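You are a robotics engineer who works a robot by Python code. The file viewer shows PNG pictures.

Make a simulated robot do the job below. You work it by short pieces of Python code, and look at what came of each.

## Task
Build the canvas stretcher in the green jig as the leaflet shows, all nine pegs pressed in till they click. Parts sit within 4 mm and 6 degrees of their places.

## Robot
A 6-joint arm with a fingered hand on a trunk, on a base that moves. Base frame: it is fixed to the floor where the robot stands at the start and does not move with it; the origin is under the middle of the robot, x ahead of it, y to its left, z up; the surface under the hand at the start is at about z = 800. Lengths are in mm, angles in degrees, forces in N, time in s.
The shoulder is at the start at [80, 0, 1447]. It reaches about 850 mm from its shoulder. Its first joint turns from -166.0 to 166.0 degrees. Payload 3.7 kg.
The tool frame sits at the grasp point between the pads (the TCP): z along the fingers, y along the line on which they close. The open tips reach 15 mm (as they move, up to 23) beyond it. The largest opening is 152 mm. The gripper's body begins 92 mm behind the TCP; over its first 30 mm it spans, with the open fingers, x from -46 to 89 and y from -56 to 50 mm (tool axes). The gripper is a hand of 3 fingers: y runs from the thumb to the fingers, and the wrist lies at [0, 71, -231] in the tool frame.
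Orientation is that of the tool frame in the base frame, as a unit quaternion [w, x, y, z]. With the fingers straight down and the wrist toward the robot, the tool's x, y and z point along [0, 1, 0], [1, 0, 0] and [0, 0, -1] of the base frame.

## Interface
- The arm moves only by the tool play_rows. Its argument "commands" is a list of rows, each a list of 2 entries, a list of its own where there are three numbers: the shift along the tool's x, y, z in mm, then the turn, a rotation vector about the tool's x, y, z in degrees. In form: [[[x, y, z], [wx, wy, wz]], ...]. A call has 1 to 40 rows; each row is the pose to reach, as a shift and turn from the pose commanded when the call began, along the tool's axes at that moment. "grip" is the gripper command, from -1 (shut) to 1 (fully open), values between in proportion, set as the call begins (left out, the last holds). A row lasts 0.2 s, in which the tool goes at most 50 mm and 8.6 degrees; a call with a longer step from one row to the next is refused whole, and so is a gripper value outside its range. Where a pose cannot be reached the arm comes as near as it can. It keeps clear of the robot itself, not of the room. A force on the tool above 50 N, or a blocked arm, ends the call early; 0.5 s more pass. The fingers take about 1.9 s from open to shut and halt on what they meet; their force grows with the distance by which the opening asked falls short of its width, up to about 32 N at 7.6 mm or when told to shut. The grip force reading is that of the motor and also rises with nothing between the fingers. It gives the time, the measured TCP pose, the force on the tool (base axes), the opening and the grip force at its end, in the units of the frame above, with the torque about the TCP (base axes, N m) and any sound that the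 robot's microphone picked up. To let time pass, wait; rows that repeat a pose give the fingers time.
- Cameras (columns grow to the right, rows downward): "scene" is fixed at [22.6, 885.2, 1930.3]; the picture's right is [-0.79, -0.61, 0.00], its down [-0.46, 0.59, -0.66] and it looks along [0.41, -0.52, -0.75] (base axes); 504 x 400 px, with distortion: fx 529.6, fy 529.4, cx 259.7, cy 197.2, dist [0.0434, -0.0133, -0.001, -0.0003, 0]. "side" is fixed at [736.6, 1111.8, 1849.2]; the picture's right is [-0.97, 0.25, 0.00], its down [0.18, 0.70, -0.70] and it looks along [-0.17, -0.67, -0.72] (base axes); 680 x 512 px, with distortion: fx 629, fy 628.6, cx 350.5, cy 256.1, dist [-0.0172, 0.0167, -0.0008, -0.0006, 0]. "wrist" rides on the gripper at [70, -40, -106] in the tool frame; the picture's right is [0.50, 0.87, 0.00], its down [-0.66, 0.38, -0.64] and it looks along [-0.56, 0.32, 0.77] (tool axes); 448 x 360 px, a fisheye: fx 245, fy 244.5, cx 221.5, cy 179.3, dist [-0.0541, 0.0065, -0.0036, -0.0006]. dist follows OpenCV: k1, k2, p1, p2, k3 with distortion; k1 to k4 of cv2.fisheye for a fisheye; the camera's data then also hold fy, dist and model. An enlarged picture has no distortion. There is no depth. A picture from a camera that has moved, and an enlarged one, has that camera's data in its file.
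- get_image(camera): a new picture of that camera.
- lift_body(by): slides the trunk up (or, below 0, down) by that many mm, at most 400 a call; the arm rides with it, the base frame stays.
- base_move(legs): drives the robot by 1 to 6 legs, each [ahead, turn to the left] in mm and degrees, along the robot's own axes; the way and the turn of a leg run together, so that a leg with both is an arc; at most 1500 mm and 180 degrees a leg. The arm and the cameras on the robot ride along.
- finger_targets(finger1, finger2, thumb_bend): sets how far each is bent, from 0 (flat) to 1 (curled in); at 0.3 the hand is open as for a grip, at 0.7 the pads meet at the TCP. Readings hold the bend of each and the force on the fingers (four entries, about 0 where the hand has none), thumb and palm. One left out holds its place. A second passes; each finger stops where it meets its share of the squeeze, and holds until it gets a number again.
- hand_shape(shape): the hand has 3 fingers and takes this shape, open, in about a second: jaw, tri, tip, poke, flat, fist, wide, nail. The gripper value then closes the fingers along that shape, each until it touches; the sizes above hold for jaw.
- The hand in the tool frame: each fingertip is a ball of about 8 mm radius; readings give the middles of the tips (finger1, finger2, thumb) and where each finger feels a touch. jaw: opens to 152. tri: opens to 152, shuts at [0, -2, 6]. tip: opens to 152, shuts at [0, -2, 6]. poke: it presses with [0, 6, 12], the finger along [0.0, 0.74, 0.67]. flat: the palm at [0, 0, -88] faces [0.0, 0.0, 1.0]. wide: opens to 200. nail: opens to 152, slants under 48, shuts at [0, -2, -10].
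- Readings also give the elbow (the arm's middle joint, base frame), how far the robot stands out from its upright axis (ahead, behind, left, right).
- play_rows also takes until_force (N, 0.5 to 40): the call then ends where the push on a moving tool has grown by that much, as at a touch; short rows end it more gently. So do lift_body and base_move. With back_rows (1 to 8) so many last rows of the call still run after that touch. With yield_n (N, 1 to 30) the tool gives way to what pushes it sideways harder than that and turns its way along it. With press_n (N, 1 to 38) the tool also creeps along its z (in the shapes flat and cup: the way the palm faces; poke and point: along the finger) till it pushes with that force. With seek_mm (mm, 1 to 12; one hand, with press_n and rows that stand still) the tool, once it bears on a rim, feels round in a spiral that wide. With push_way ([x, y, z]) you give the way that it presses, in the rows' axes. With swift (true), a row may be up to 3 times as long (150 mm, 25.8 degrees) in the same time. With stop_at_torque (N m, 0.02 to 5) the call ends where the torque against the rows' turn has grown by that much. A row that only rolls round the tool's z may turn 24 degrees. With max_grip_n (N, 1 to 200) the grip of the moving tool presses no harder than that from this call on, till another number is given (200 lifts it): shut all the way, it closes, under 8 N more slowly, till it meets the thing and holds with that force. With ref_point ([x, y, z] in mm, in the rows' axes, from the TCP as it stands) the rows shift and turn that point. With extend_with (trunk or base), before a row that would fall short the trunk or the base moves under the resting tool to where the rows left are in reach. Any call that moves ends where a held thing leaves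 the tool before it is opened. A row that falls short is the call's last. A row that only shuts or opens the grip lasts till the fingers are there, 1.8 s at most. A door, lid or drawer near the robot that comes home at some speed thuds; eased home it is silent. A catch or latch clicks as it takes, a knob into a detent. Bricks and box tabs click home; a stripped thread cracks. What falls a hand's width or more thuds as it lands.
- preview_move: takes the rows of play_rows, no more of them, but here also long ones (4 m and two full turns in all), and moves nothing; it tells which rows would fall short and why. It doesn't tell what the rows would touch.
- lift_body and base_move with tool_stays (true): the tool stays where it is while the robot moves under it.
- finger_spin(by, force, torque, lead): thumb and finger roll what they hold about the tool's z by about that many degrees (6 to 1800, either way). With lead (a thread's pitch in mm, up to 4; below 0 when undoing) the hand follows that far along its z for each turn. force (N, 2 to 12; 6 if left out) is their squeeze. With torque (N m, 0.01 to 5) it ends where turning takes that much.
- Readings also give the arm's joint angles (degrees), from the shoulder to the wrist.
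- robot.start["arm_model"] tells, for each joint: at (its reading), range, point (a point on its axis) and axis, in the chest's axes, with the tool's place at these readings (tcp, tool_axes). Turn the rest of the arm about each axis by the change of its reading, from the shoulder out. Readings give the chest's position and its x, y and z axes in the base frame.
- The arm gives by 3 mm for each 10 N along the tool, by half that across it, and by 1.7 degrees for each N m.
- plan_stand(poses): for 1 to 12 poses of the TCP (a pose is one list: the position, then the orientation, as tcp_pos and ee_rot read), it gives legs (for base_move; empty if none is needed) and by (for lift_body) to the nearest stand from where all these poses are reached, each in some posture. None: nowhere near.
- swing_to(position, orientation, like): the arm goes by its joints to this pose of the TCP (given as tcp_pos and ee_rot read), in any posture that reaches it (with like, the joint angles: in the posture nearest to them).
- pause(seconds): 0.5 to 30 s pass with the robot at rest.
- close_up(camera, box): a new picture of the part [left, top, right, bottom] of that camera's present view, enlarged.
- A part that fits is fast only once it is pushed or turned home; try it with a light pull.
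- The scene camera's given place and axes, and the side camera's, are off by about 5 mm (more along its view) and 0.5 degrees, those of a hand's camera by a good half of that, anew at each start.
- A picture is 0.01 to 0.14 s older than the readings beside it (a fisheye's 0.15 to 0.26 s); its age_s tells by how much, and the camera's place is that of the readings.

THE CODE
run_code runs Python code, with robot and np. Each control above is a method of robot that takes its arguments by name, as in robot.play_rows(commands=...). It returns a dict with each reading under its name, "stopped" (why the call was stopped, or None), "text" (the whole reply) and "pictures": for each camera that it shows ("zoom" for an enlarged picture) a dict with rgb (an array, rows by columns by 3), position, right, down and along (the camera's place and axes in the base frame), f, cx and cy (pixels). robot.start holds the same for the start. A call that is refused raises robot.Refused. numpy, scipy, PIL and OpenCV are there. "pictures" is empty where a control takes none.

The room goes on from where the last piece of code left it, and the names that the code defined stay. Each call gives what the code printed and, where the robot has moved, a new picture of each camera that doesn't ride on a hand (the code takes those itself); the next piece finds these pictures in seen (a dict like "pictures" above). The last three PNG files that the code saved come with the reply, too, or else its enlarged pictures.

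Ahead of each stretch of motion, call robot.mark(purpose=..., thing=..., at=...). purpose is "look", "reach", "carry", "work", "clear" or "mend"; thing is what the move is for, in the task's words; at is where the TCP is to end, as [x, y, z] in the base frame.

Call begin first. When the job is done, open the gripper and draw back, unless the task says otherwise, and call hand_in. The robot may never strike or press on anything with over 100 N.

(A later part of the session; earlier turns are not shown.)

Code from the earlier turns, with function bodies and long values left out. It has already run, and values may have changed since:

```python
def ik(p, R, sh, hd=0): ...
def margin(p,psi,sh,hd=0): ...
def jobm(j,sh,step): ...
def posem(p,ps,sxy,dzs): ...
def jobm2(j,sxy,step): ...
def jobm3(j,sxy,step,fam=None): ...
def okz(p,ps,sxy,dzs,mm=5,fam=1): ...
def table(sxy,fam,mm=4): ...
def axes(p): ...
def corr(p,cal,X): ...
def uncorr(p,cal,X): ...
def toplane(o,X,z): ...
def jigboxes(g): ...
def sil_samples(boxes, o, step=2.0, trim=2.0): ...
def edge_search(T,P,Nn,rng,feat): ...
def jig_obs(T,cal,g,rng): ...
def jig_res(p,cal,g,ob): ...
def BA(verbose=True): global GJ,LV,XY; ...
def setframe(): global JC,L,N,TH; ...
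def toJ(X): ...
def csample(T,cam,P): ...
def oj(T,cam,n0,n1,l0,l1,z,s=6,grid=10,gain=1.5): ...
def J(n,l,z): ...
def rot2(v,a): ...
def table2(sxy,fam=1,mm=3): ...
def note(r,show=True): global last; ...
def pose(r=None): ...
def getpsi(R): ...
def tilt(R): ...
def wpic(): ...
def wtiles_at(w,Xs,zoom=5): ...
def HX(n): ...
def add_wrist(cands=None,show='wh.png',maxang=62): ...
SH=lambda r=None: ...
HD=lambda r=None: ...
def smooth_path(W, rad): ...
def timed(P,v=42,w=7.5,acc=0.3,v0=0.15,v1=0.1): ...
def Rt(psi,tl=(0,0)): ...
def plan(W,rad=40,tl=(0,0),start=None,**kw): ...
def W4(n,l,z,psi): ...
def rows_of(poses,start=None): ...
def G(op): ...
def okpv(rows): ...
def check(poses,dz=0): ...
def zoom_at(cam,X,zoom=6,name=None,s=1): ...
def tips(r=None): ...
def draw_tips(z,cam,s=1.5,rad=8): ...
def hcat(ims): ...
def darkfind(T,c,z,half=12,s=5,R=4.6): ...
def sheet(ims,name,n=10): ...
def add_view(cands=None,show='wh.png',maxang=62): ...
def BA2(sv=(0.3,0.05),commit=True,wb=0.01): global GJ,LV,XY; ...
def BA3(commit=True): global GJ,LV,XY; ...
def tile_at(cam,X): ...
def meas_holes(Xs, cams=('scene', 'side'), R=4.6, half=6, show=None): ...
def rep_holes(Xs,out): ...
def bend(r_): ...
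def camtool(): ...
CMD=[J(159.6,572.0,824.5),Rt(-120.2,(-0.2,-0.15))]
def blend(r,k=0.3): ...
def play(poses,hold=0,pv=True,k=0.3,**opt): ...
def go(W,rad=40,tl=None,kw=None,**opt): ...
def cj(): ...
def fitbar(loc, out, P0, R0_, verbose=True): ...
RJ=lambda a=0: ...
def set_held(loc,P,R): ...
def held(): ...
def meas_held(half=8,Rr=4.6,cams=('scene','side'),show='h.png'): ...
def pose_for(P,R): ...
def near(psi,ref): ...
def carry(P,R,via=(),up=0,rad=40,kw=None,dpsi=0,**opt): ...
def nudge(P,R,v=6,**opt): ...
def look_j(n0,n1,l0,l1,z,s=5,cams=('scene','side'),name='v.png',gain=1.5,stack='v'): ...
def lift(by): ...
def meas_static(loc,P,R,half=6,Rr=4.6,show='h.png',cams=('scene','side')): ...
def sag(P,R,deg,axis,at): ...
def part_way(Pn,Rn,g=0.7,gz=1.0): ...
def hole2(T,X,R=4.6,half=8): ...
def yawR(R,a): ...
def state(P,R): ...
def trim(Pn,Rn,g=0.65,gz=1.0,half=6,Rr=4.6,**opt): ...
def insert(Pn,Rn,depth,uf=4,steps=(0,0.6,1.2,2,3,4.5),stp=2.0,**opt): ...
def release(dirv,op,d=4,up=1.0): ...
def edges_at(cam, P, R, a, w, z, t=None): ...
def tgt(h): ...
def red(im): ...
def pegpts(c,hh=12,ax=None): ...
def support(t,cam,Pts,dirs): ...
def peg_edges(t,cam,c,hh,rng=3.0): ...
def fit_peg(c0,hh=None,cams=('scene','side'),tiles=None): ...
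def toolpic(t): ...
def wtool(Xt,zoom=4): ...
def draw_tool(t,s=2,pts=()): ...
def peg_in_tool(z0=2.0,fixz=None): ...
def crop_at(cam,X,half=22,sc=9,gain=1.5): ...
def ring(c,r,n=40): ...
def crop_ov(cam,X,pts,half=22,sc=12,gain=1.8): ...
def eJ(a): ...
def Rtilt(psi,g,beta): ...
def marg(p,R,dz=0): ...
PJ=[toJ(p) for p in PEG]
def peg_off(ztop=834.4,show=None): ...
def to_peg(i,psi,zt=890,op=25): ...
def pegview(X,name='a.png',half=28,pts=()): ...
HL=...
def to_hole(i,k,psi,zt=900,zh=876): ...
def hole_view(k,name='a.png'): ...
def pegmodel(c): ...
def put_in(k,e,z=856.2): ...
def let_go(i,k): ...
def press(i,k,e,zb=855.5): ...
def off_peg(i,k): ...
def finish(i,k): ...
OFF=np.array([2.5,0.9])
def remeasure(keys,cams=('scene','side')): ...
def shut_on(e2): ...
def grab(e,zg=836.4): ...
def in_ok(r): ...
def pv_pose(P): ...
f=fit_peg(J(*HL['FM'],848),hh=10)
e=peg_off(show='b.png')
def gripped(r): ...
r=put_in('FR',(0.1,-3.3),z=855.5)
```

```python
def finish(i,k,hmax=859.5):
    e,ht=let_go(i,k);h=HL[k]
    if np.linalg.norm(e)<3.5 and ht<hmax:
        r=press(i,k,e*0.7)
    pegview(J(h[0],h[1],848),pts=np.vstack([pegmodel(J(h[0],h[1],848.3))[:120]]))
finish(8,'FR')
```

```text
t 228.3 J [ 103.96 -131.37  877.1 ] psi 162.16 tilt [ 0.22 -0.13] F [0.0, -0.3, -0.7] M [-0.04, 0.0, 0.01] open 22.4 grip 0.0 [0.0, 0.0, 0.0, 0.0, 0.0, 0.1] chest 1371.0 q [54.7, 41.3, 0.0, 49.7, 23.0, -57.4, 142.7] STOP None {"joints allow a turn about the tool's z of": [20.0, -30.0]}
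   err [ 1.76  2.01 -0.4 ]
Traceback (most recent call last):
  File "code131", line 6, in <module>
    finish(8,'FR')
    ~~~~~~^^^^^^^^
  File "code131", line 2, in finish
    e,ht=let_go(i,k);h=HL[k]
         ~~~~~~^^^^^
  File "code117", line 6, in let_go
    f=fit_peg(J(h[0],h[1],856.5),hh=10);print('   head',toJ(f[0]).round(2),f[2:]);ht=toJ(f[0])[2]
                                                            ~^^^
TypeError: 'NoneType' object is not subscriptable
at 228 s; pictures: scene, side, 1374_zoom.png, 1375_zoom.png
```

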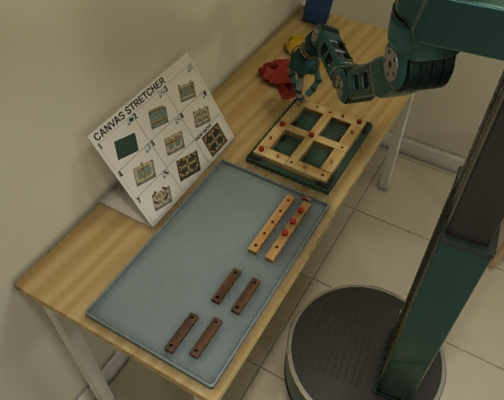

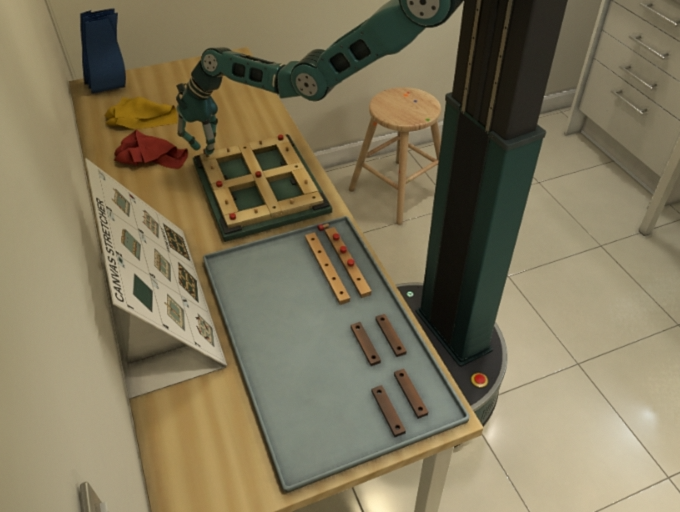

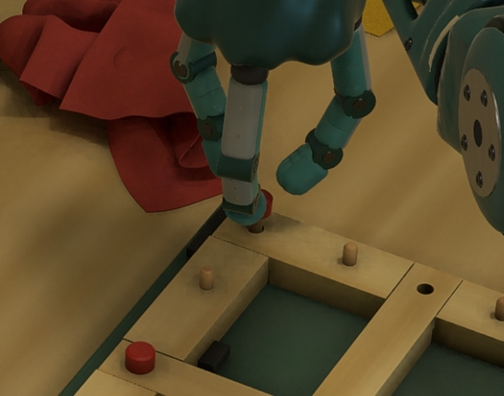

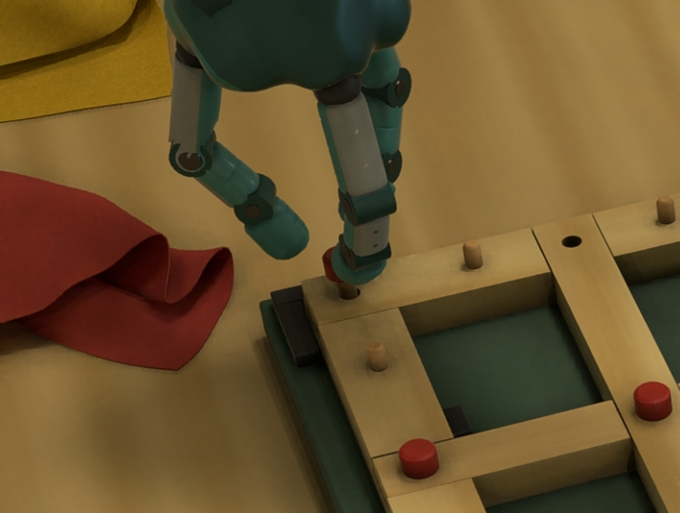

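```python
e=peg_off(858.5,show='b.png');h=HL['FR']
pegview(J(h[0],h[1],848),pts=np.vstack([pegmodel(J(h[0],h[1],858.5))[:120],ring(J(h[0],h[1],837.7),4.6,24)]))
```

```text
peg size [16.  18.1] d [ 0.52 -1.04] offset nl [-0.23 -1.44] centred reading -  [ 103.73 -132.81]
at 228 s; pictures: b.png, a.png
```

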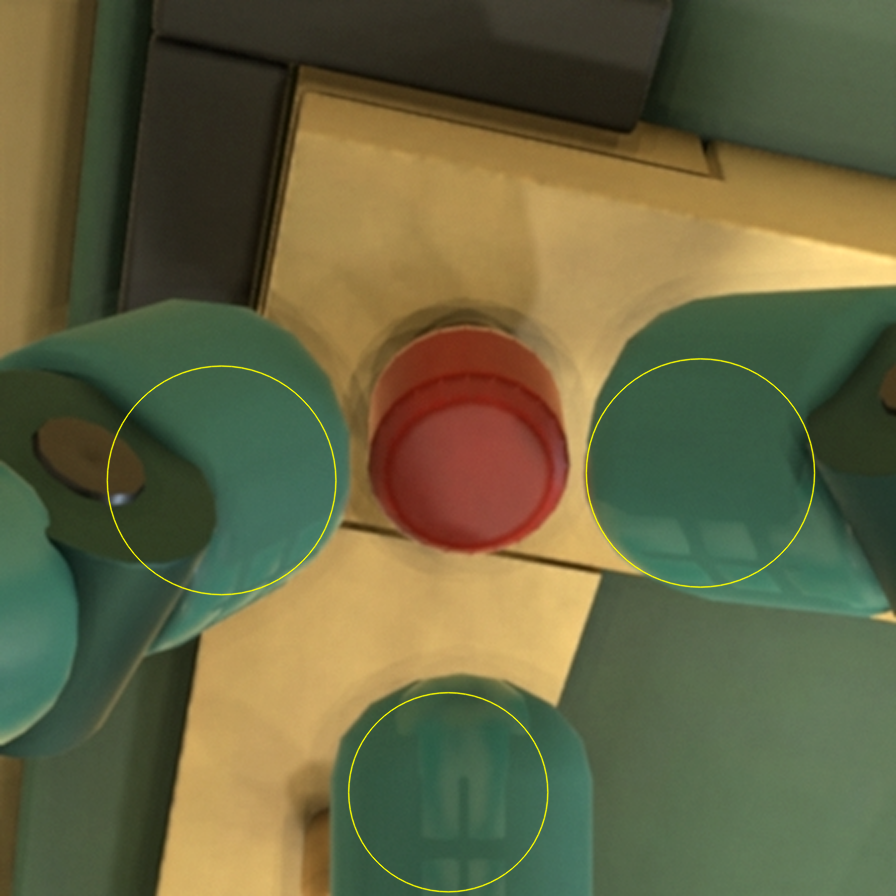

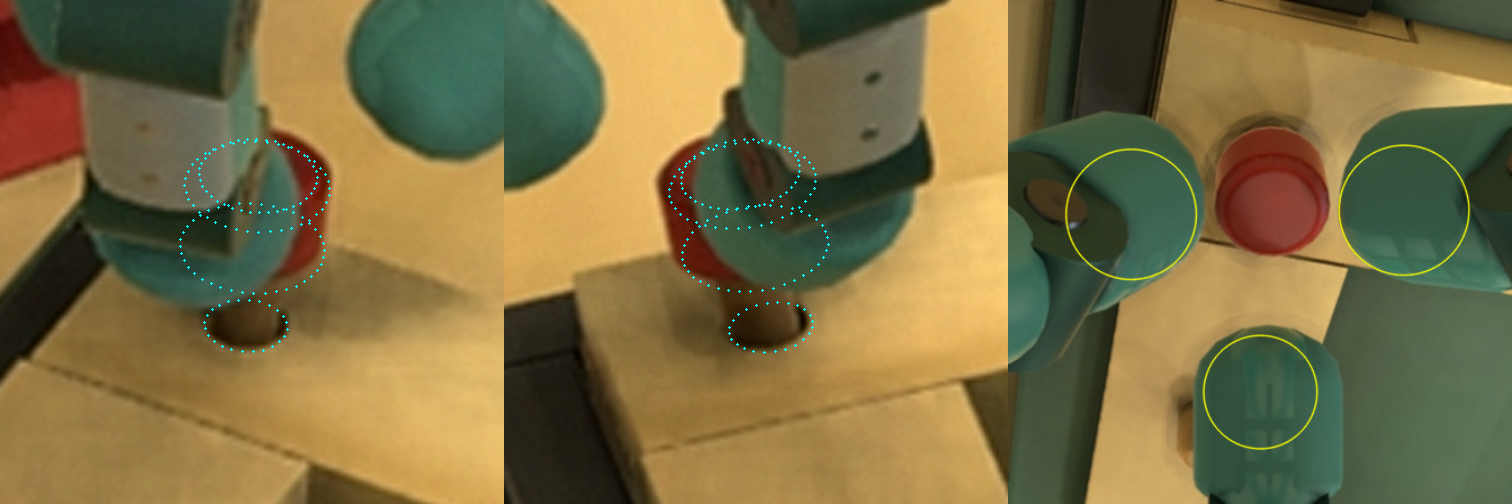

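```python
def let_go(i,k):
    c=cj();h=HL[k]
    robot.mark(purpose='reach',thing='head of red peg %d'%(i+1),at=J(c[0],c[1],878).round(1).tolist())
    R=CMD[1].copy();zs=[c[2]+0.8,c[2]+5,c[2]+14,876.5,878.5]
    r=play([(J(c[0],c[1],z),R) for z in zs],grip=G(22),max_grip_n=200,k=0)
    f=fit_peg(J(h[0],h[1],857.5),hh=10);ht=857.5
    if f: print('   head',toJ(f[0]).round(2),f[2:]);ht=toJ(f[0])[2] if len(f[3])>1 else 857.5
    return peg_off(ht),ht
def off_peg(i,k):
    c=cj();h=HL[k];R=CMD[1].copy()
    robot.mark(purpose='clear',thing='red peg %d'%(i+1),at=J(c[0],c[1],880).round(1).tolist())
    r=play([(J(c[0],c[1],z),R) for z in (864,876,880)])
def press(i,k,e,zb=855.0):
    c=cj();h=HL[k];R=CMD[1].copy();n,l=c[0]+e[0],c[1]+e[1]
    robot.mark(purpose='work',thing='red peg %d'%(i+1),at=J(n,l,864).round(1).tolist())
    zs=[c[2],c[2]-0.7,875,871,866.5,862.5,859,zb+1,zb,zb]
    r=play([(J(n,l,z),R) for z in zs],grip=-1,k=0)
    return r
r=press(8,'FR',e*0.6)
pegview(J(h[0],h[1],848),pts=np.vstack([pegmodel(J(h[0],h[1],848.3))[:120]]))
```

```text
t 231.3 J [ 104.67 -132.08  863.3 ] psi 162.16 tilt [ 0.24 -0.39] F [-5.2, 5.2, 18.2] M [0.14, 0.16, -0.01] open 0.0 grip 31.8 [0.0, 0.0, 0.0, 0.0, 0.0, 0.0] chest 1372.5 q [54.9, 43.5, 0.0, 42.0, 24.9, -52.5, 139.8] STOP None {"joints allow a turn about the tool's z of": [20.0, -20.0], 'heard': 'snap'}
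   err [2.61 2.17 8.3 ]
at 231 s; pictures: scene, side, a.png
```

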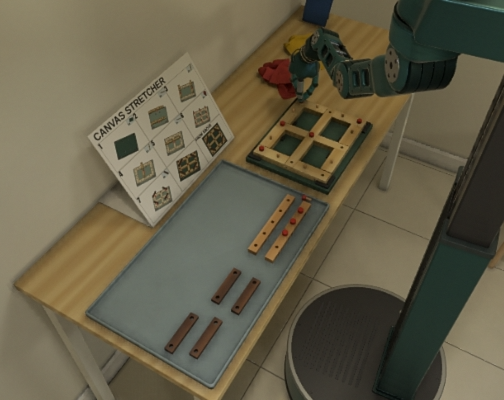

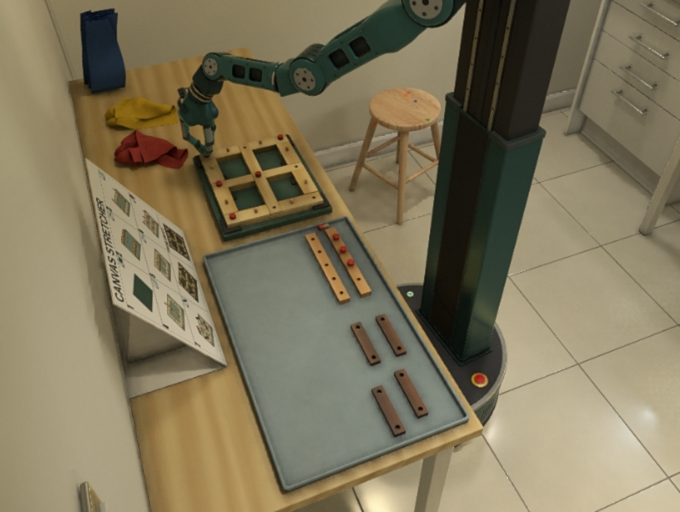

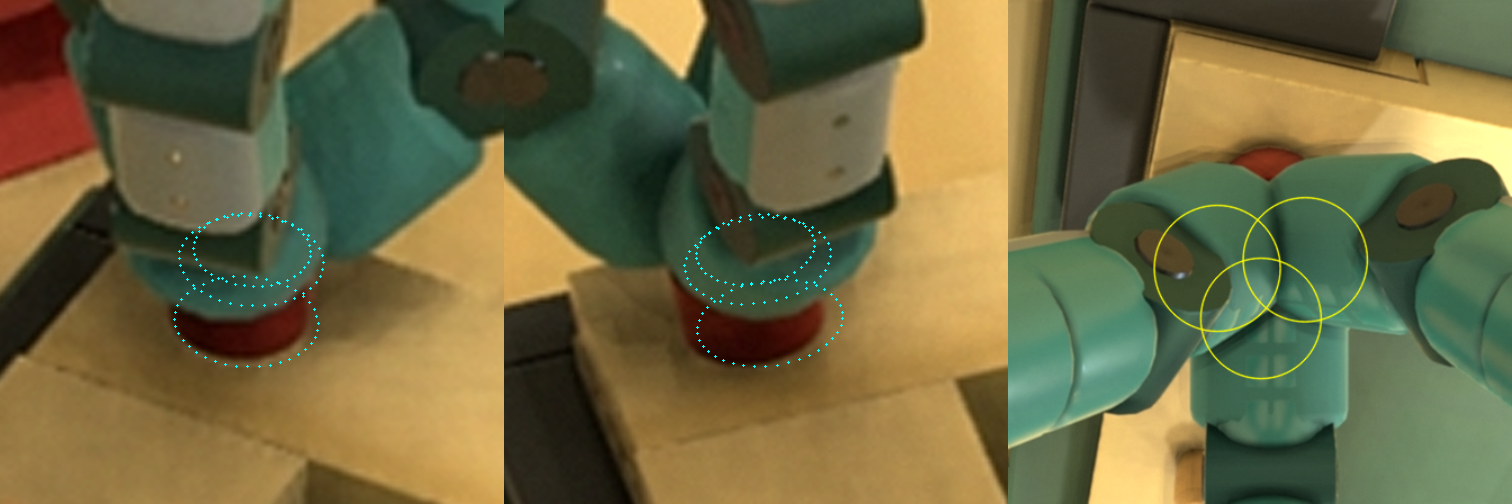

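```python
off_peg(8,'FR')
r=to_peg(7,-106)
for k in ('MM','NR','FL','FM','FR'):
    f=fit_peg(J(*HL[k],848),hh=10);print(k,toJ(f[0]).round(2),f[2:])
e=peg_off(show='b.png')
remeasure(['MR','NM']);remeasure(['ML','NL'],('side',))
```

```text
t 232.4 J [ 104.41 -133.96  878.6 ] psi 162.16 tilt [0.35 0.09] F [-0.9, 0.0, 0.5] M [0.01, -0.04, 0.01] open 0.0 grip 32.0 [0.1, 0.0, 0.0, 0.0, 0.0, 0.0] chest 1371.0 q [54.9, 41.9, 0.0, 48.9, 23.2, -57.4, 142.4] STOP None {"joints allow a turn about the tool's z of": [20.0, -30.0]}
   err [ 2.35  0.28 -1.4 ]
17 [19.6, 28.1, 34.3, 36.5, 31.2, 26.6, 22.7, 19.4, 16.8, 15.0, 14.1, 14.1, 15.1, 14.2, 15.1, 18.8, 20.6]
t 236.3 J [-103.17  367.63  853.  ] psi -106.00 tilt [0. 0.] F [0.6, -0.3, -0.4] M [0.01, -0.01, 0.01] open 23.8 grip 0.0 [0.0, 0.0, 0.0, 0.0, 0.1, 0.1] chest 1371.4 q [-1.5, -18.7, 0.0, 126.4, 36.1, -89.3, 119.3] STOP None {"joints allow a turn about the tool's z of": [10.0, -40.0]}
   err [-1.5  -0.73  1.  ]
MM [-1.0000e-02  5.2000e-01  8.4825e+02] (0.13215700722031973, ['scene', 'side'])
NR [-101.85 -131.05  848.45] (0.10106382512181326, ['scene', 'side'])
FL [102.29 131.73 848.16] (0.07528840136074219, ['scene', 'side'])
FM [ 1.0233e+02 -5.5000e-01  8.4810e+02] (0.11250151501194366, ['scene', 'side'])
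FR [ 102.36 -132.44  848.07] (0.08483554997652999, ['scene', 'side'])
   peg size [16.1 17.8] d [-0.21 -0.93] offset nl [1.12 0.5 ] centred reading -  [-102.05  368.12]
MR (-0.96, -131.42) {'scene': [-0.7, -131.28], 'side': [-0.73, -131.57]}
NM (-101.94, 0.28) {'scene': [-102.04, 0.84], 'side': [-101.97, 0.67]}
ML (0.12, 132.45) {'side': [0.15, 132.42]}
NL (-101.45, 134.64) {'side': [-101.6, 134.79]}
at 236 s; pictures: scene, side, b.png
```

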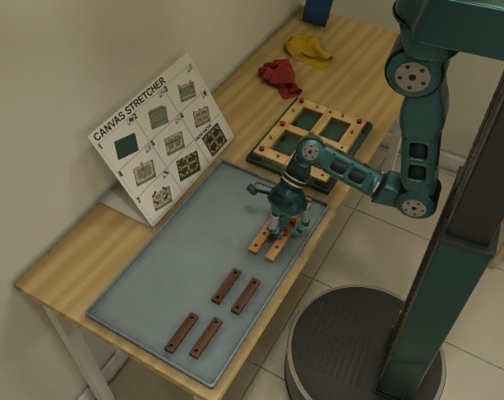

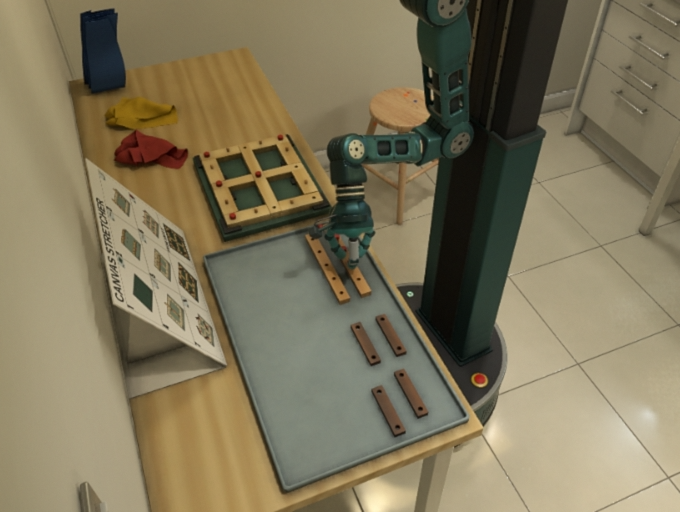

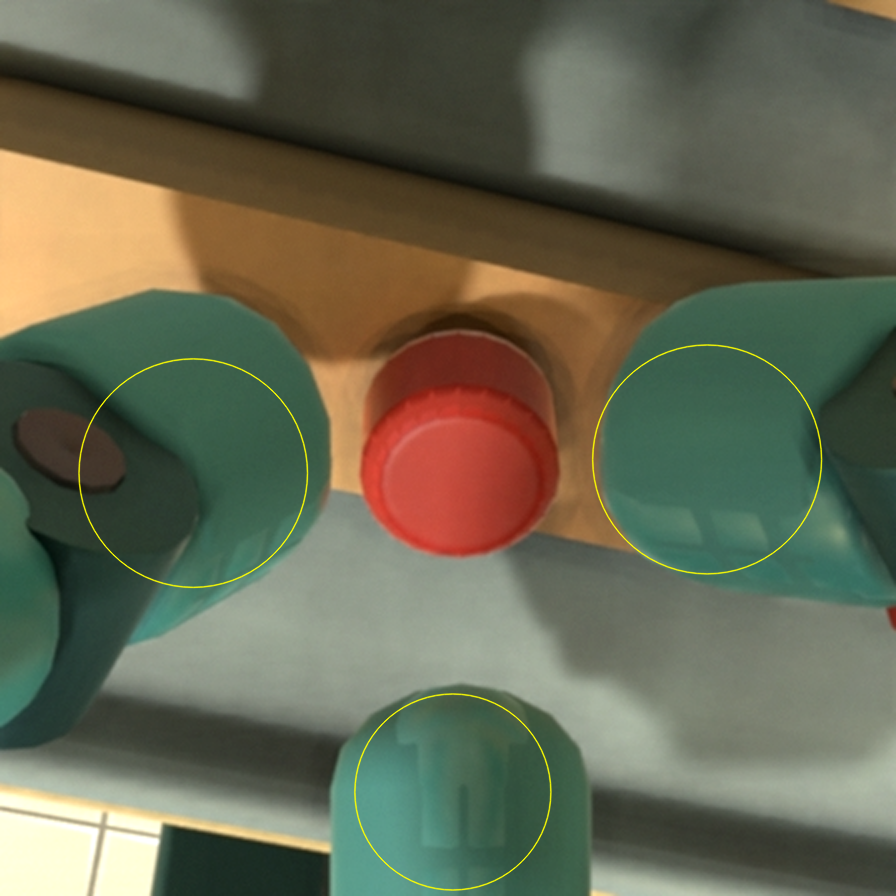

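```python
r=grab(e*0.6,zg=836.8)
if gripped(r):
    r=to_hole(7,'MR',-165)
    t=hole_view('MR')
else: pegview(J(*PJ[7][:2],832))
```

```text
t 237.2 J [-102.1   368.79  837.4 ] psi -106.00 tilt [0. 0.] F [0.0, 0.7, -0.1] M [0.01, 0.04, -0.01] open 23.8 grip 0.0 [0.0, 0.0, 0.0, 0.0, 0.0, 0.0] chest 1371.4 q [-1.9, -19.0, 0.0, 123.1, 36.1, -86.2, 117.5] STOP None {"joints allow a turn about the tool's z of": [10.0, -40.0]}
   err [-0.66  0.36  0.95]
   peg size [16.2 17.8] d [0.9  0.59] offset nl [-0.53 -1.07] centred reading -  [-102.63  367.73]
t 239.1 J [-102.01  368.68  837.2 ] psi -106.00 tilt [0. 0.] F [0.6, -1.5, 0.0] M [-0.01, 0.01, -0.01] open 12.5 grip 3.5 [3.2, 3.4, 0.0, 0.0, 2.2, 0.0] chest 1371.4 q [-1.9, -19.0, 0.0, 123.1, 36.1, -86.2, 117.4] STOP None {'mean force': [-0.1, -0.58, -0.01], 'touch': [[6.4, 4.1, 5.9], [-6.6, 4.7, 5.9], [0.2, -8.9, 6.2]], "joints allow a turn about the tool's z of": [10.0, -40.0]}
   err [-0.    0.88  0.47]
[[12.8, 6.2, 5.5], [-12.3, 6.9, 6.1], [0.5, -14.8, 5.2]] [[6.4, 4.1, 5.9], [-6.6, 4.7, 5.9], [0.2, -8.9, 6.2]]
17 [21.4, 16.9, 11.9, 11.1, 7.5, 4.8, 3.1, 2.4, 2.8, 4.2, 6.3, 9.3, 13.0, 17.6, 22.2, 26.7, 27.3]
t 243.0 J [   2.86 -129.54  876.5 ] psi -164.70 tilt [-0.33  0.14] F [0.2, 0.7, 0.1] M [0.0, -0.01, 0.03] open 13.4 grip 3.5 [3.2, 3.6, 0.0, 0.1, 2.9, 0.0] chest 1371.4 q [66.8, 34.3, 0.0, 63.0, 38.4, -86.5, 105.4] STOP None {'touch': [[6.0, 3.8, 6.3], [-5.9, 4.1, 6.6], [-1.0, -7.7, 5.2]], "joints allow a turn about the tool's z of": [60.0, -50.0]}
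   err [2.37 1.38 0.5 ]
[[6.0, 3.8, 6.3], [-5.9, 4.1, 6.6], [-1.0, -7.7, 5.2]]
at 243 s; pictures: scene, side, a.png
```

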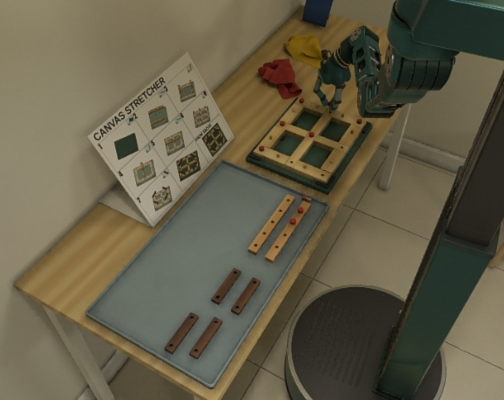

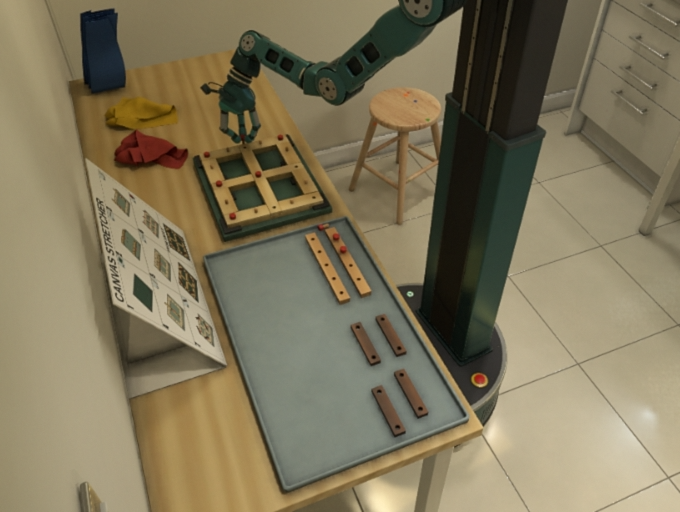

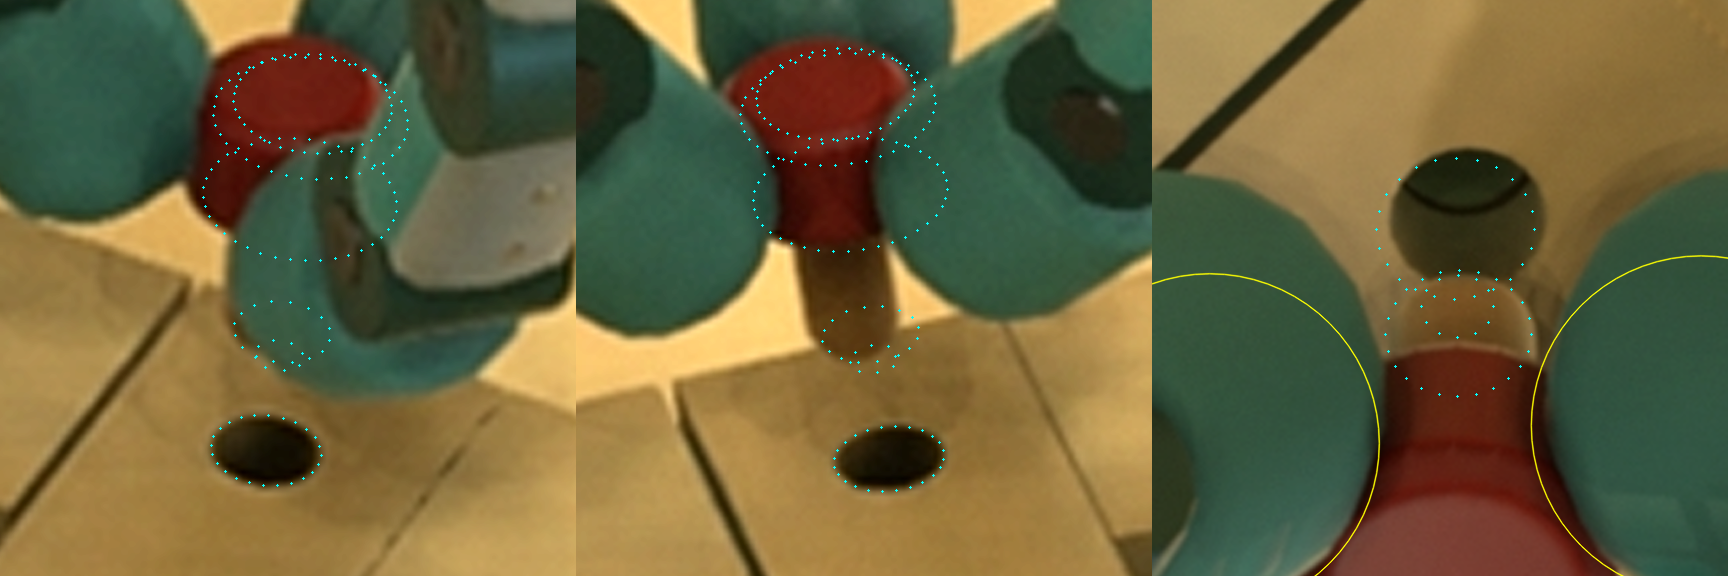

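```python
r=put_in('MR',(-1.1,0.0))
if in_ok(r): finish(7,'MR')
```

```text
t 244.5 J [   2.41 -130.58  855.3 ] psi -164.70 tilt [-0.4  -0.11] F [-0.3, 1.0, 3.6] M [-0.02, 0.01, 0.01] open 13.3 grip 4.3 [4.1, 4.3, 0.0, 0.0, 3.9, 0.1] chest 1371.4 q [67.0, 34.5, 0.0, 57.9, 38.7, -82.8, 102.0] STOP None {'touch': [[6.7, 4.4, 6.1], [-5.4, 3.6, 5.8], [0.2, -8.8, 4.4]], "joints allow a turn about the tool's z of": [60.0, -40.0]}
   err [ 2.31 -0.08 -0.73]
[[6.7, 4.4, 6.1], [-5.4, 3.6, 5.8], [0.2, -8.8, 4.4]]
t 246.4 J [   2.84 -131.15  877.6 ] psi -164.70 tilt [-0.41  0.05] F [0.4, 0.4, -0.2] M [-0.02, -0.01, 0.01] open 22.0 grip 0.0 [0.0, 0.0, 0.0, 0.1, 0.1, 0.1] chest 1371.4 q [66.9, 34.4, 0.0, 62.9, 38.4, -86.5, 105.2] STOP None {"joints allow a turn about the tool's z of": [60.0, -50.0]}
   err [ 2.74 -0.64 -0.9 ]
   head [-1.6000e-01 -1.3084e+02  8.5711e+02] (0.14402908495256794, ['scene', 'side'])
   peg size [15.8 18. ] d [-0.41  2.51] offset nl [-2.04  2.6 ] centred reading -  [   0.8  -128.55]
t 248.8 J [-8.4000e-01 -1.3074e+02  8.6290e+02] psi -164.86 tilt [-0.71 -0.29] F [-1.6, -0.1, 13.8] M [0.0, 0.02, -0.02] open 0.0 grip 11.6 [12.6, 13.2, 0.0, 0.0, 12.7, 0.0] chest 1371.1 q [67.0, 34.2, 0.0, 59.9, 38.7, -83.8, 103.0] STOP None {'touch': [[5.0, 1.5, 13.8], [-4.9, 1.2, 13.6], [-0.4, -6.9, 13.3]], "joints allow a turn about the tool's z of": [60.0, -40.0], 'heard': 'snap'}
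   err [ 0.49 -2.05  7.9 ]
at 249 s; pictures: scene, side, a.png
```

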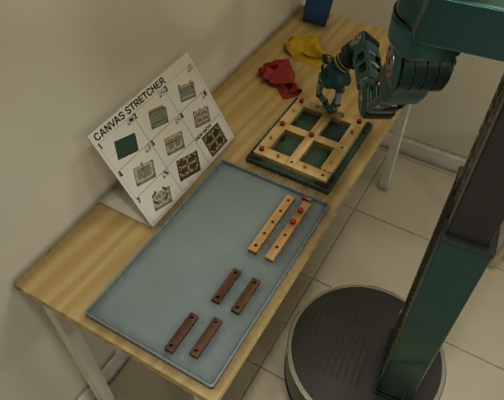

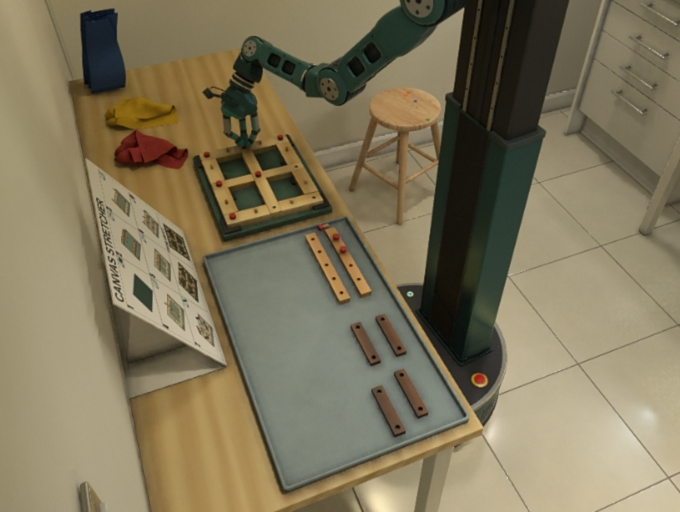

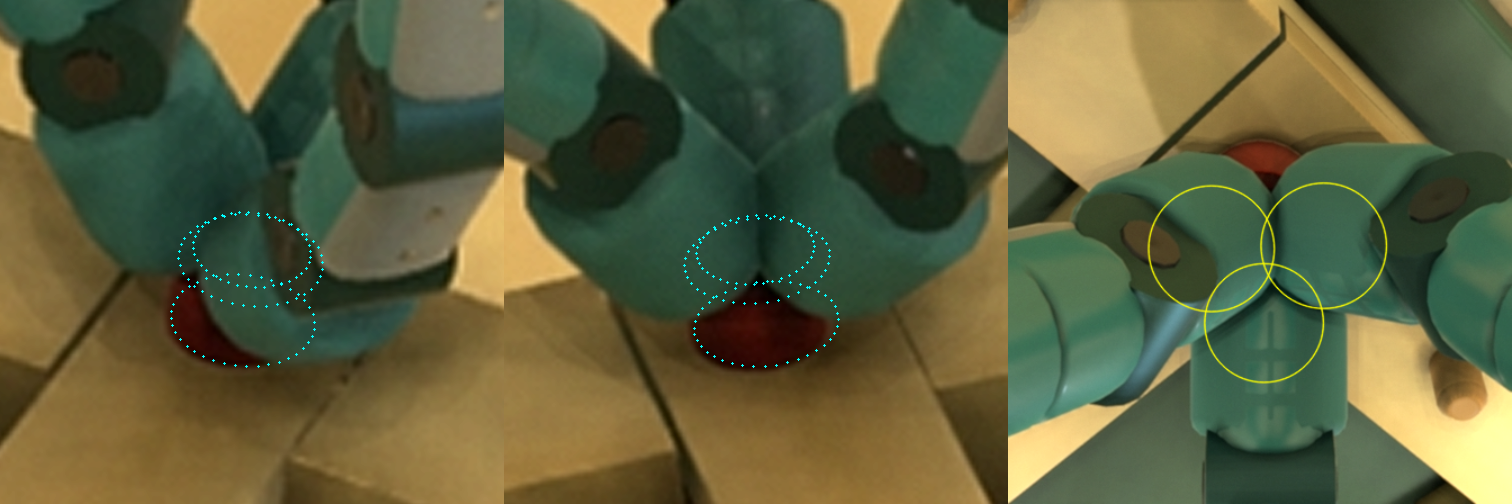

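```python
def to_peg(i,psi,zt=886,op=25,via=None):
    c=cj();q=PJ[i][:2]+OFF;psi=near(psi,c[3])
    robot.mark(purpose='reach',thing='red peg %d'%(i+1),at=J(q[0],q[1],836).round(1).tolist())
    W=([W4(via[0],via[1],zt,near(via[2],c[3]))] if via else [])+[W4(q[0],q[1],zt-8,psi),W4(q[0],q[1],852,psi)]
    rd=([150] if via else [])+[(25,24)]
    rows,poses=plan(W,rd,(0,0),start=tuple(CMD));print(len(rows),check(poses))
    return go(W,rad=rd,tl=(0,0),grip=G(op))
def to_hole(i,k,psi,zt=895,zh=876,via=None,go_=True):
    c=cj();h=np.array(HL[k])+[1.0,0.3];psi=near(psi,c[3])
    W=[W4(c[0],c[1],zt-10,c[3])]+([W4(via[0],via[1],zt,near(via[2],c[3]))] if via else [])+[W4(h[0],h[1],zt,psi),W4(h[0],h[1],zh,psi)]
    rd=[(25,30)]+([150] if via else [])+[(30,18)]
    rows,poses=plan(W,rd,(0,0),start=tuple(CMD));print(len(rows),check(poses))
    if not go_: return okpv(rows)
    robot.mark(purpose='carry',thing='red peg %d'%(i+1),at=J(h[0],h[1],857).round(1).tolist())
    r=go(W,rad=rd,tl=(0,0),kw=dict(v0=0.1));print(r.get('touch'));return r
off_peg(7,'MR')
r=to_peg(6,-107,via=(-40,220,-132))
f=fit_peg(J(*HL['MR'],848),hh=10);print(toJ(f[0]).round(2),f[2:])
e=peg_off(show='b.png')
remeasure(['NM']);remeasure(['ML','NL'],('side',))
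print(to_hole(6,'NM',-170,via=(-65,200,-140),go_=False))
```

```text
t 249.9 J [-1.9000e-01 -1.2821e+02  8.7980e+02] psi -164.76 tilt [-0.09  0.08] F [-0.9, 0.3, 0.1] M [-0.01, 0.02, 0.04] open 0.0 grip 18.7 [0.1, 0.0, 0.1, 0.0, 0.0, 0.1] chest 1371.7 q [67.0, 33.4, 0.0, 65.3, 38.5, -87.7, 106.2] STOP None {"joints allow a turn about the tool's z of": [60.0, -60.0]}
   err [ 1.14  0.48 -0.2 ]
15 [25.7, 22.8, 19.2, 15.9, 13.5, 11.8, 11.0, 10.7, 11.0, 11.7, 12.4, 12.7, 13.7, 16.8, 18.6]
t 253.4 J [-99.82 323.15 852.5 ] psi -107.15 tilt [-0.19 -0.31] F [-0.3, 0.0, 0.4] M [-0.01, 0.02, 0.0] open 24.6 grip 0.0 [0.0, 0.0, 0.1, 0.0, 0.0, 0.0] chest 1369.8 q [12.5, -18.8, 0.0, 126.6, 39.4, -96.6, 109.5] STOP None {"joints allow a turn about the tool's z of": [10.0, -20.0]}
   err [ 1.79 -0.23  0.5 ]
[ 1.9000e-01 -1.3004e+02  8.4835e+02] (0.12138873699567487, ['scene', 'side'])
   peg size [15.9 17.5] d [-1.45  1.37] offset nl [-2.07  1.02] centred reading -  [-101.88  324.17]
NM (-102.0, 0.76) {'side': [-101.9, 1.08]}
ML (0.15, 132.42) {'side': [0.09, 132.8]}
NL (-101.6, 134.79) {'side': [-101.53, 134.66]}
13 [16.0, 12.6, 11.4, 11.3, 11.2, 11.0, 10.6, 10.3, 10.2, 10.8, 12.0, 14.3, 15.9]
True
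at 253 s; pictures: scene, side, b.png
```

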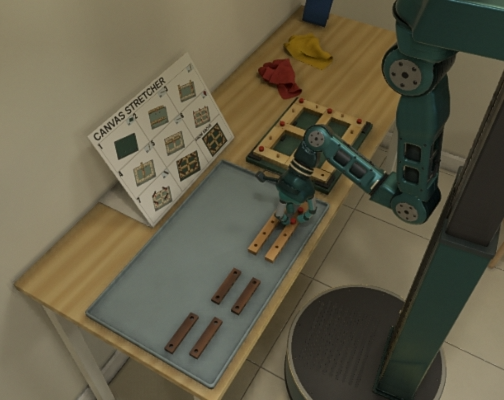

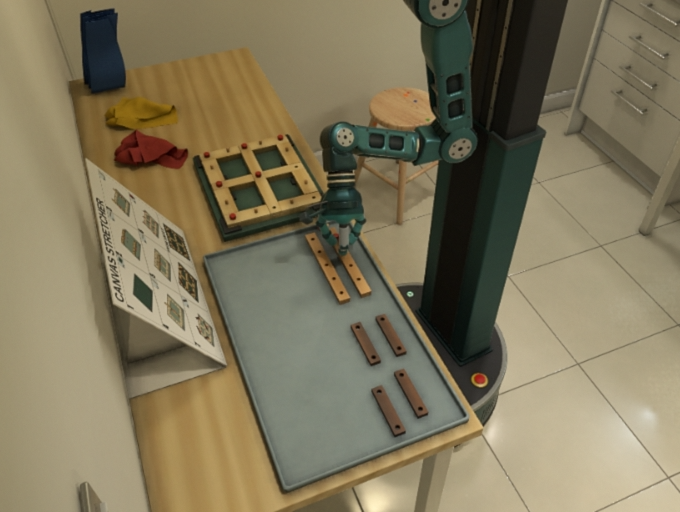

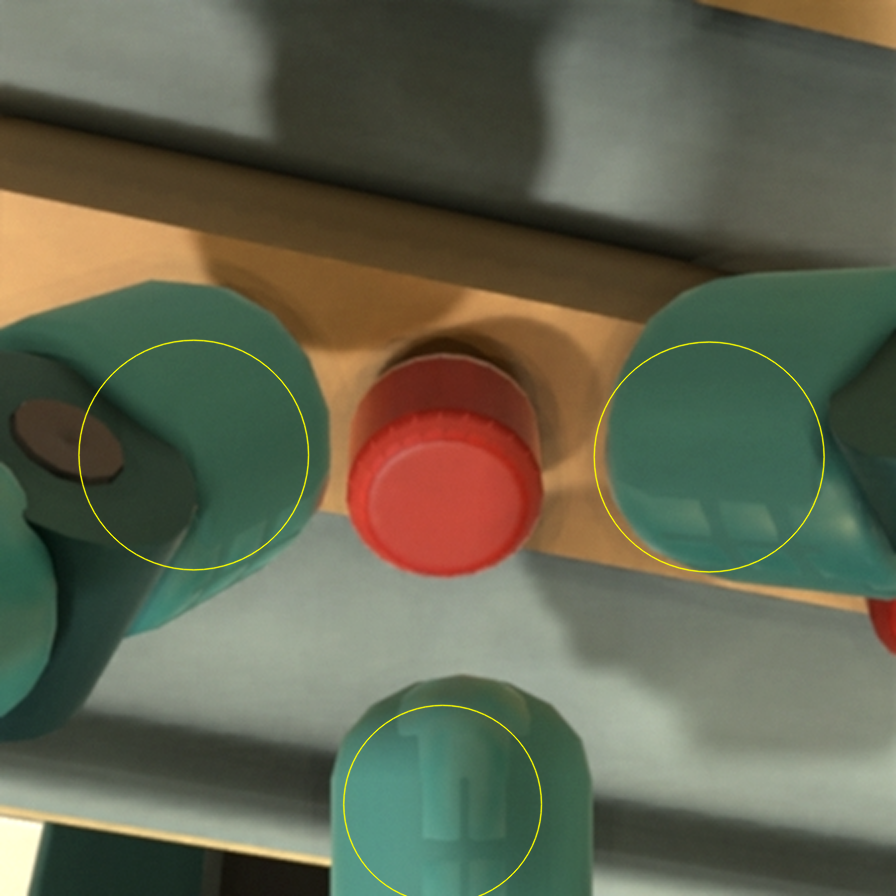

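```python
r=grab(e*0.7,zg=836.8)
if gripped(r):
    r=to_hole(6,'NM',-170,via=(-65,200,-140))
    t=hole_view('NM')
else: pegview(J(*PJ[6][:2],832))
```

```text
t 254.3 J [-101.39  323.47  835.4 ] psi -107.26 tilt [ 0.06 -0.25] F [-0.4, 0.4, -0.4] M [-0.03, 0.0, -0.01] open 24.6 grip 0.0 [0.0, 0.0, 0.1, 0.1, 0.1, 0.0] chest 1369.8 q [12.4, -19.5, 0.0, 123.4, 39.1, -93.5, 107.1] STOP None {"joints allow a turn about the tool's z of": [0.0, -30.0]}
   err [ 1.13 -0.55 -1.23]
   peg size [15.9 17.5] d [-0.76  0.26] offset nl [-0.5   0.67] centred reading -  [-101.89  324.13]
t 256.3 J [-101.49  323.48  835.7 ] psi -107.26 tilt [ 0.06 -0.25] F [-0.5, -0.3, 0.7] M [0.0, 0.03, -0.03] open 13.2 grip 3.2 [2.8, 4.2, 0.0, 0.0, 2.7, 0.0] chest 1369.8 q [12.4, -19.5, 0.0, 123.4, 39.1, -93.5, 107.2] STOP None {'mean force': [-0.9, -0.45, 0.62], 'touch': [[6.7, 4.3, 6.5], [-7.0, 3.8, 7.8], [-0.4, -7.9, 5.7]], "joints allow a turn about the tool's z of": [0.0, -30.0]}
   err [ 0.69 -0.37 -0.56]
[[11.5, 6.8, 5.4], [-12.3, 7.7, 5.7], [-0.5, -15.6, 6.2]] [[6.7, 4.3, 6.5], [-7.0, 3.8, 7.8], [-0.4, -7.9, 5.7]]
13 [19.1, 14.8, 11.8, 11.4, 11.3, 11.1, 10.7, 10.3, 10.2, 10.7, 11.9, 14.2, 15.9]
t 259.3 J [-1.0145e+02  4.4000e-01  8.7590e+02] psi -169.88 tilt [-0.01  0.32] F [1.3, -0.2, 0.0] M [0.01, 0.02, 0.0] open 13.9 grip 3.6 [3.0, 3.8, 0.0, 0.0, 2.9, 0.0] chest 1369.8 q [71.3, 4.7, 0.0, 108.9, 38.7, -99.1, 116.2] STOP None {'touch': [[5.6, 3.5, 6.7], [-6.9, 4.1, 6.3], [-0.1, -8.1, 5.2]], "joints allow a turn about the tool's z of": [50.0, -20.0]}
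   err [-0.55 -0.94 -0.1 ]
[[5.6, 3.5, 6.7], [-6.9, 4.1, 6.3], [-0.1, -8.1, 5.2]]
at 259 s; pictures: scene, side, a.png
```

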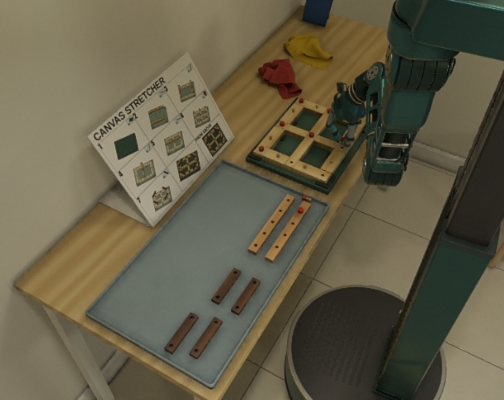

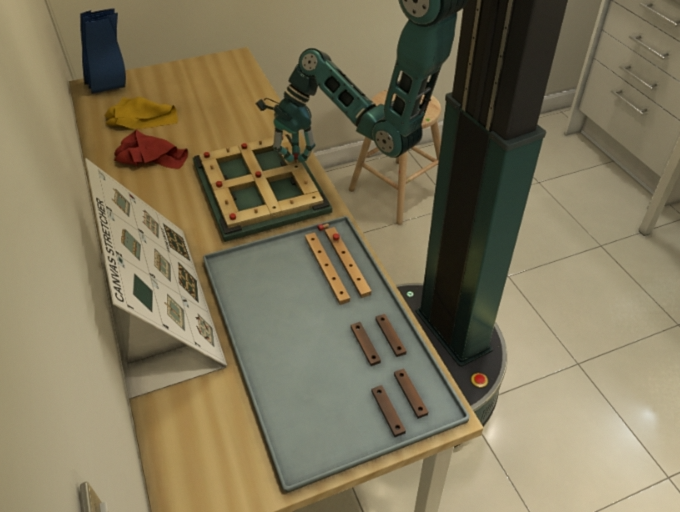

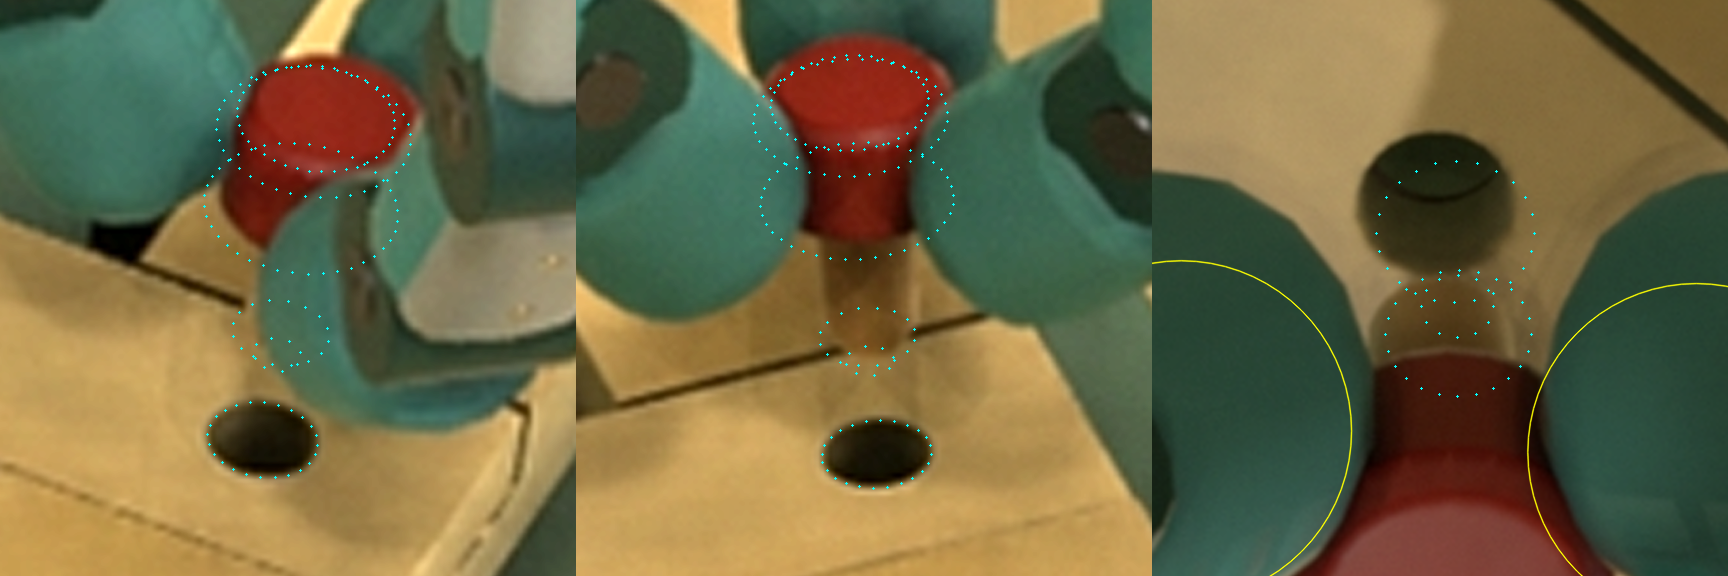

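```python
r=put_in('NM',(0.7,0.0))
if in_ok(r): finish(6,'NM')
```

```text
t 260.8 J [-99.98   1.55 858.3 ] psi -169.88 tilt [-0.33  0.32] F [-0.4, 0.2, 2.4] M [-0.01, -0.02, 0.0] open 13.1 grip 4.8 [4.2, 5.0, 0.0, 0.1, 4.1, 0.0] chest 1369.8 q [70.8, 3.9, 0.0, 105.7, 38.2, -95.6, 113.9] STOP None {'touch': [[6.4, 3.7, 6.2], [-7.3, 4.1, 7.2], [0.2, -8.2, 4.6]], "joints allow a turn about the tool's z of": [50.0, -30.0]}
   err [0.38 0.45 2.06]
[[6.4, 3.7, 6.2], [-7.3, 4.1, 7.2], [0.2, -8.2, 4.6]]
t 262.8 J [-98.61   1.26 878.6 ] psi -169.88 tilt [-0.33  0.32] F [0.2, 0.6, -0.2] M [0.0, 0.02, -0.02] open 22.7 grip 0.0 [0.0, 0.0, 0.1, 0.1, 0.0, 0.1] chest 1369.8 q [70.7, 4.8, 0.0, 109.3, 38.6, -99.1, 116.8] STOP None {"joints allow a turn about the tool's z of": [50.0, -20.0]}
   err [1.64 0.03 0.1 ]
   head [-101.09    0.94  856.6 ] (0.15800851881158195, ['scene', 'side'])
   peg size [16.  17.8] d [-0.41  1.71] offset nl [-1.13  1.97] centred reading -  [-99.74   3.24]
t 265.3 J [-100.42    3.53  862.2 ] psi -169.88 tilt [-0.32 -0.17] F [-3.0, 0.0, 17.8] M [0.01, -0.05, -0.01] open 0.2 grip 15.1 [15.3, 16.0, 0.0, 0.1, 22.3, 0.0] chest 1371.2 q [70.9, 3.8, 0.0, 106.8, 38.6, -96.2, 114.3] STOP None {'touch': [[6.5, 3.1, 14.5], [-5.2, 1.9, 12.6], [0.9, -6.6, 13.4]], "joints allow a turn about the tool's z of": [50.0, -30.0], 'heard': 'snap'}
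   err [0.62 0.91 7.2 ]
at 265 s; pictures: scene, side, a.png
```

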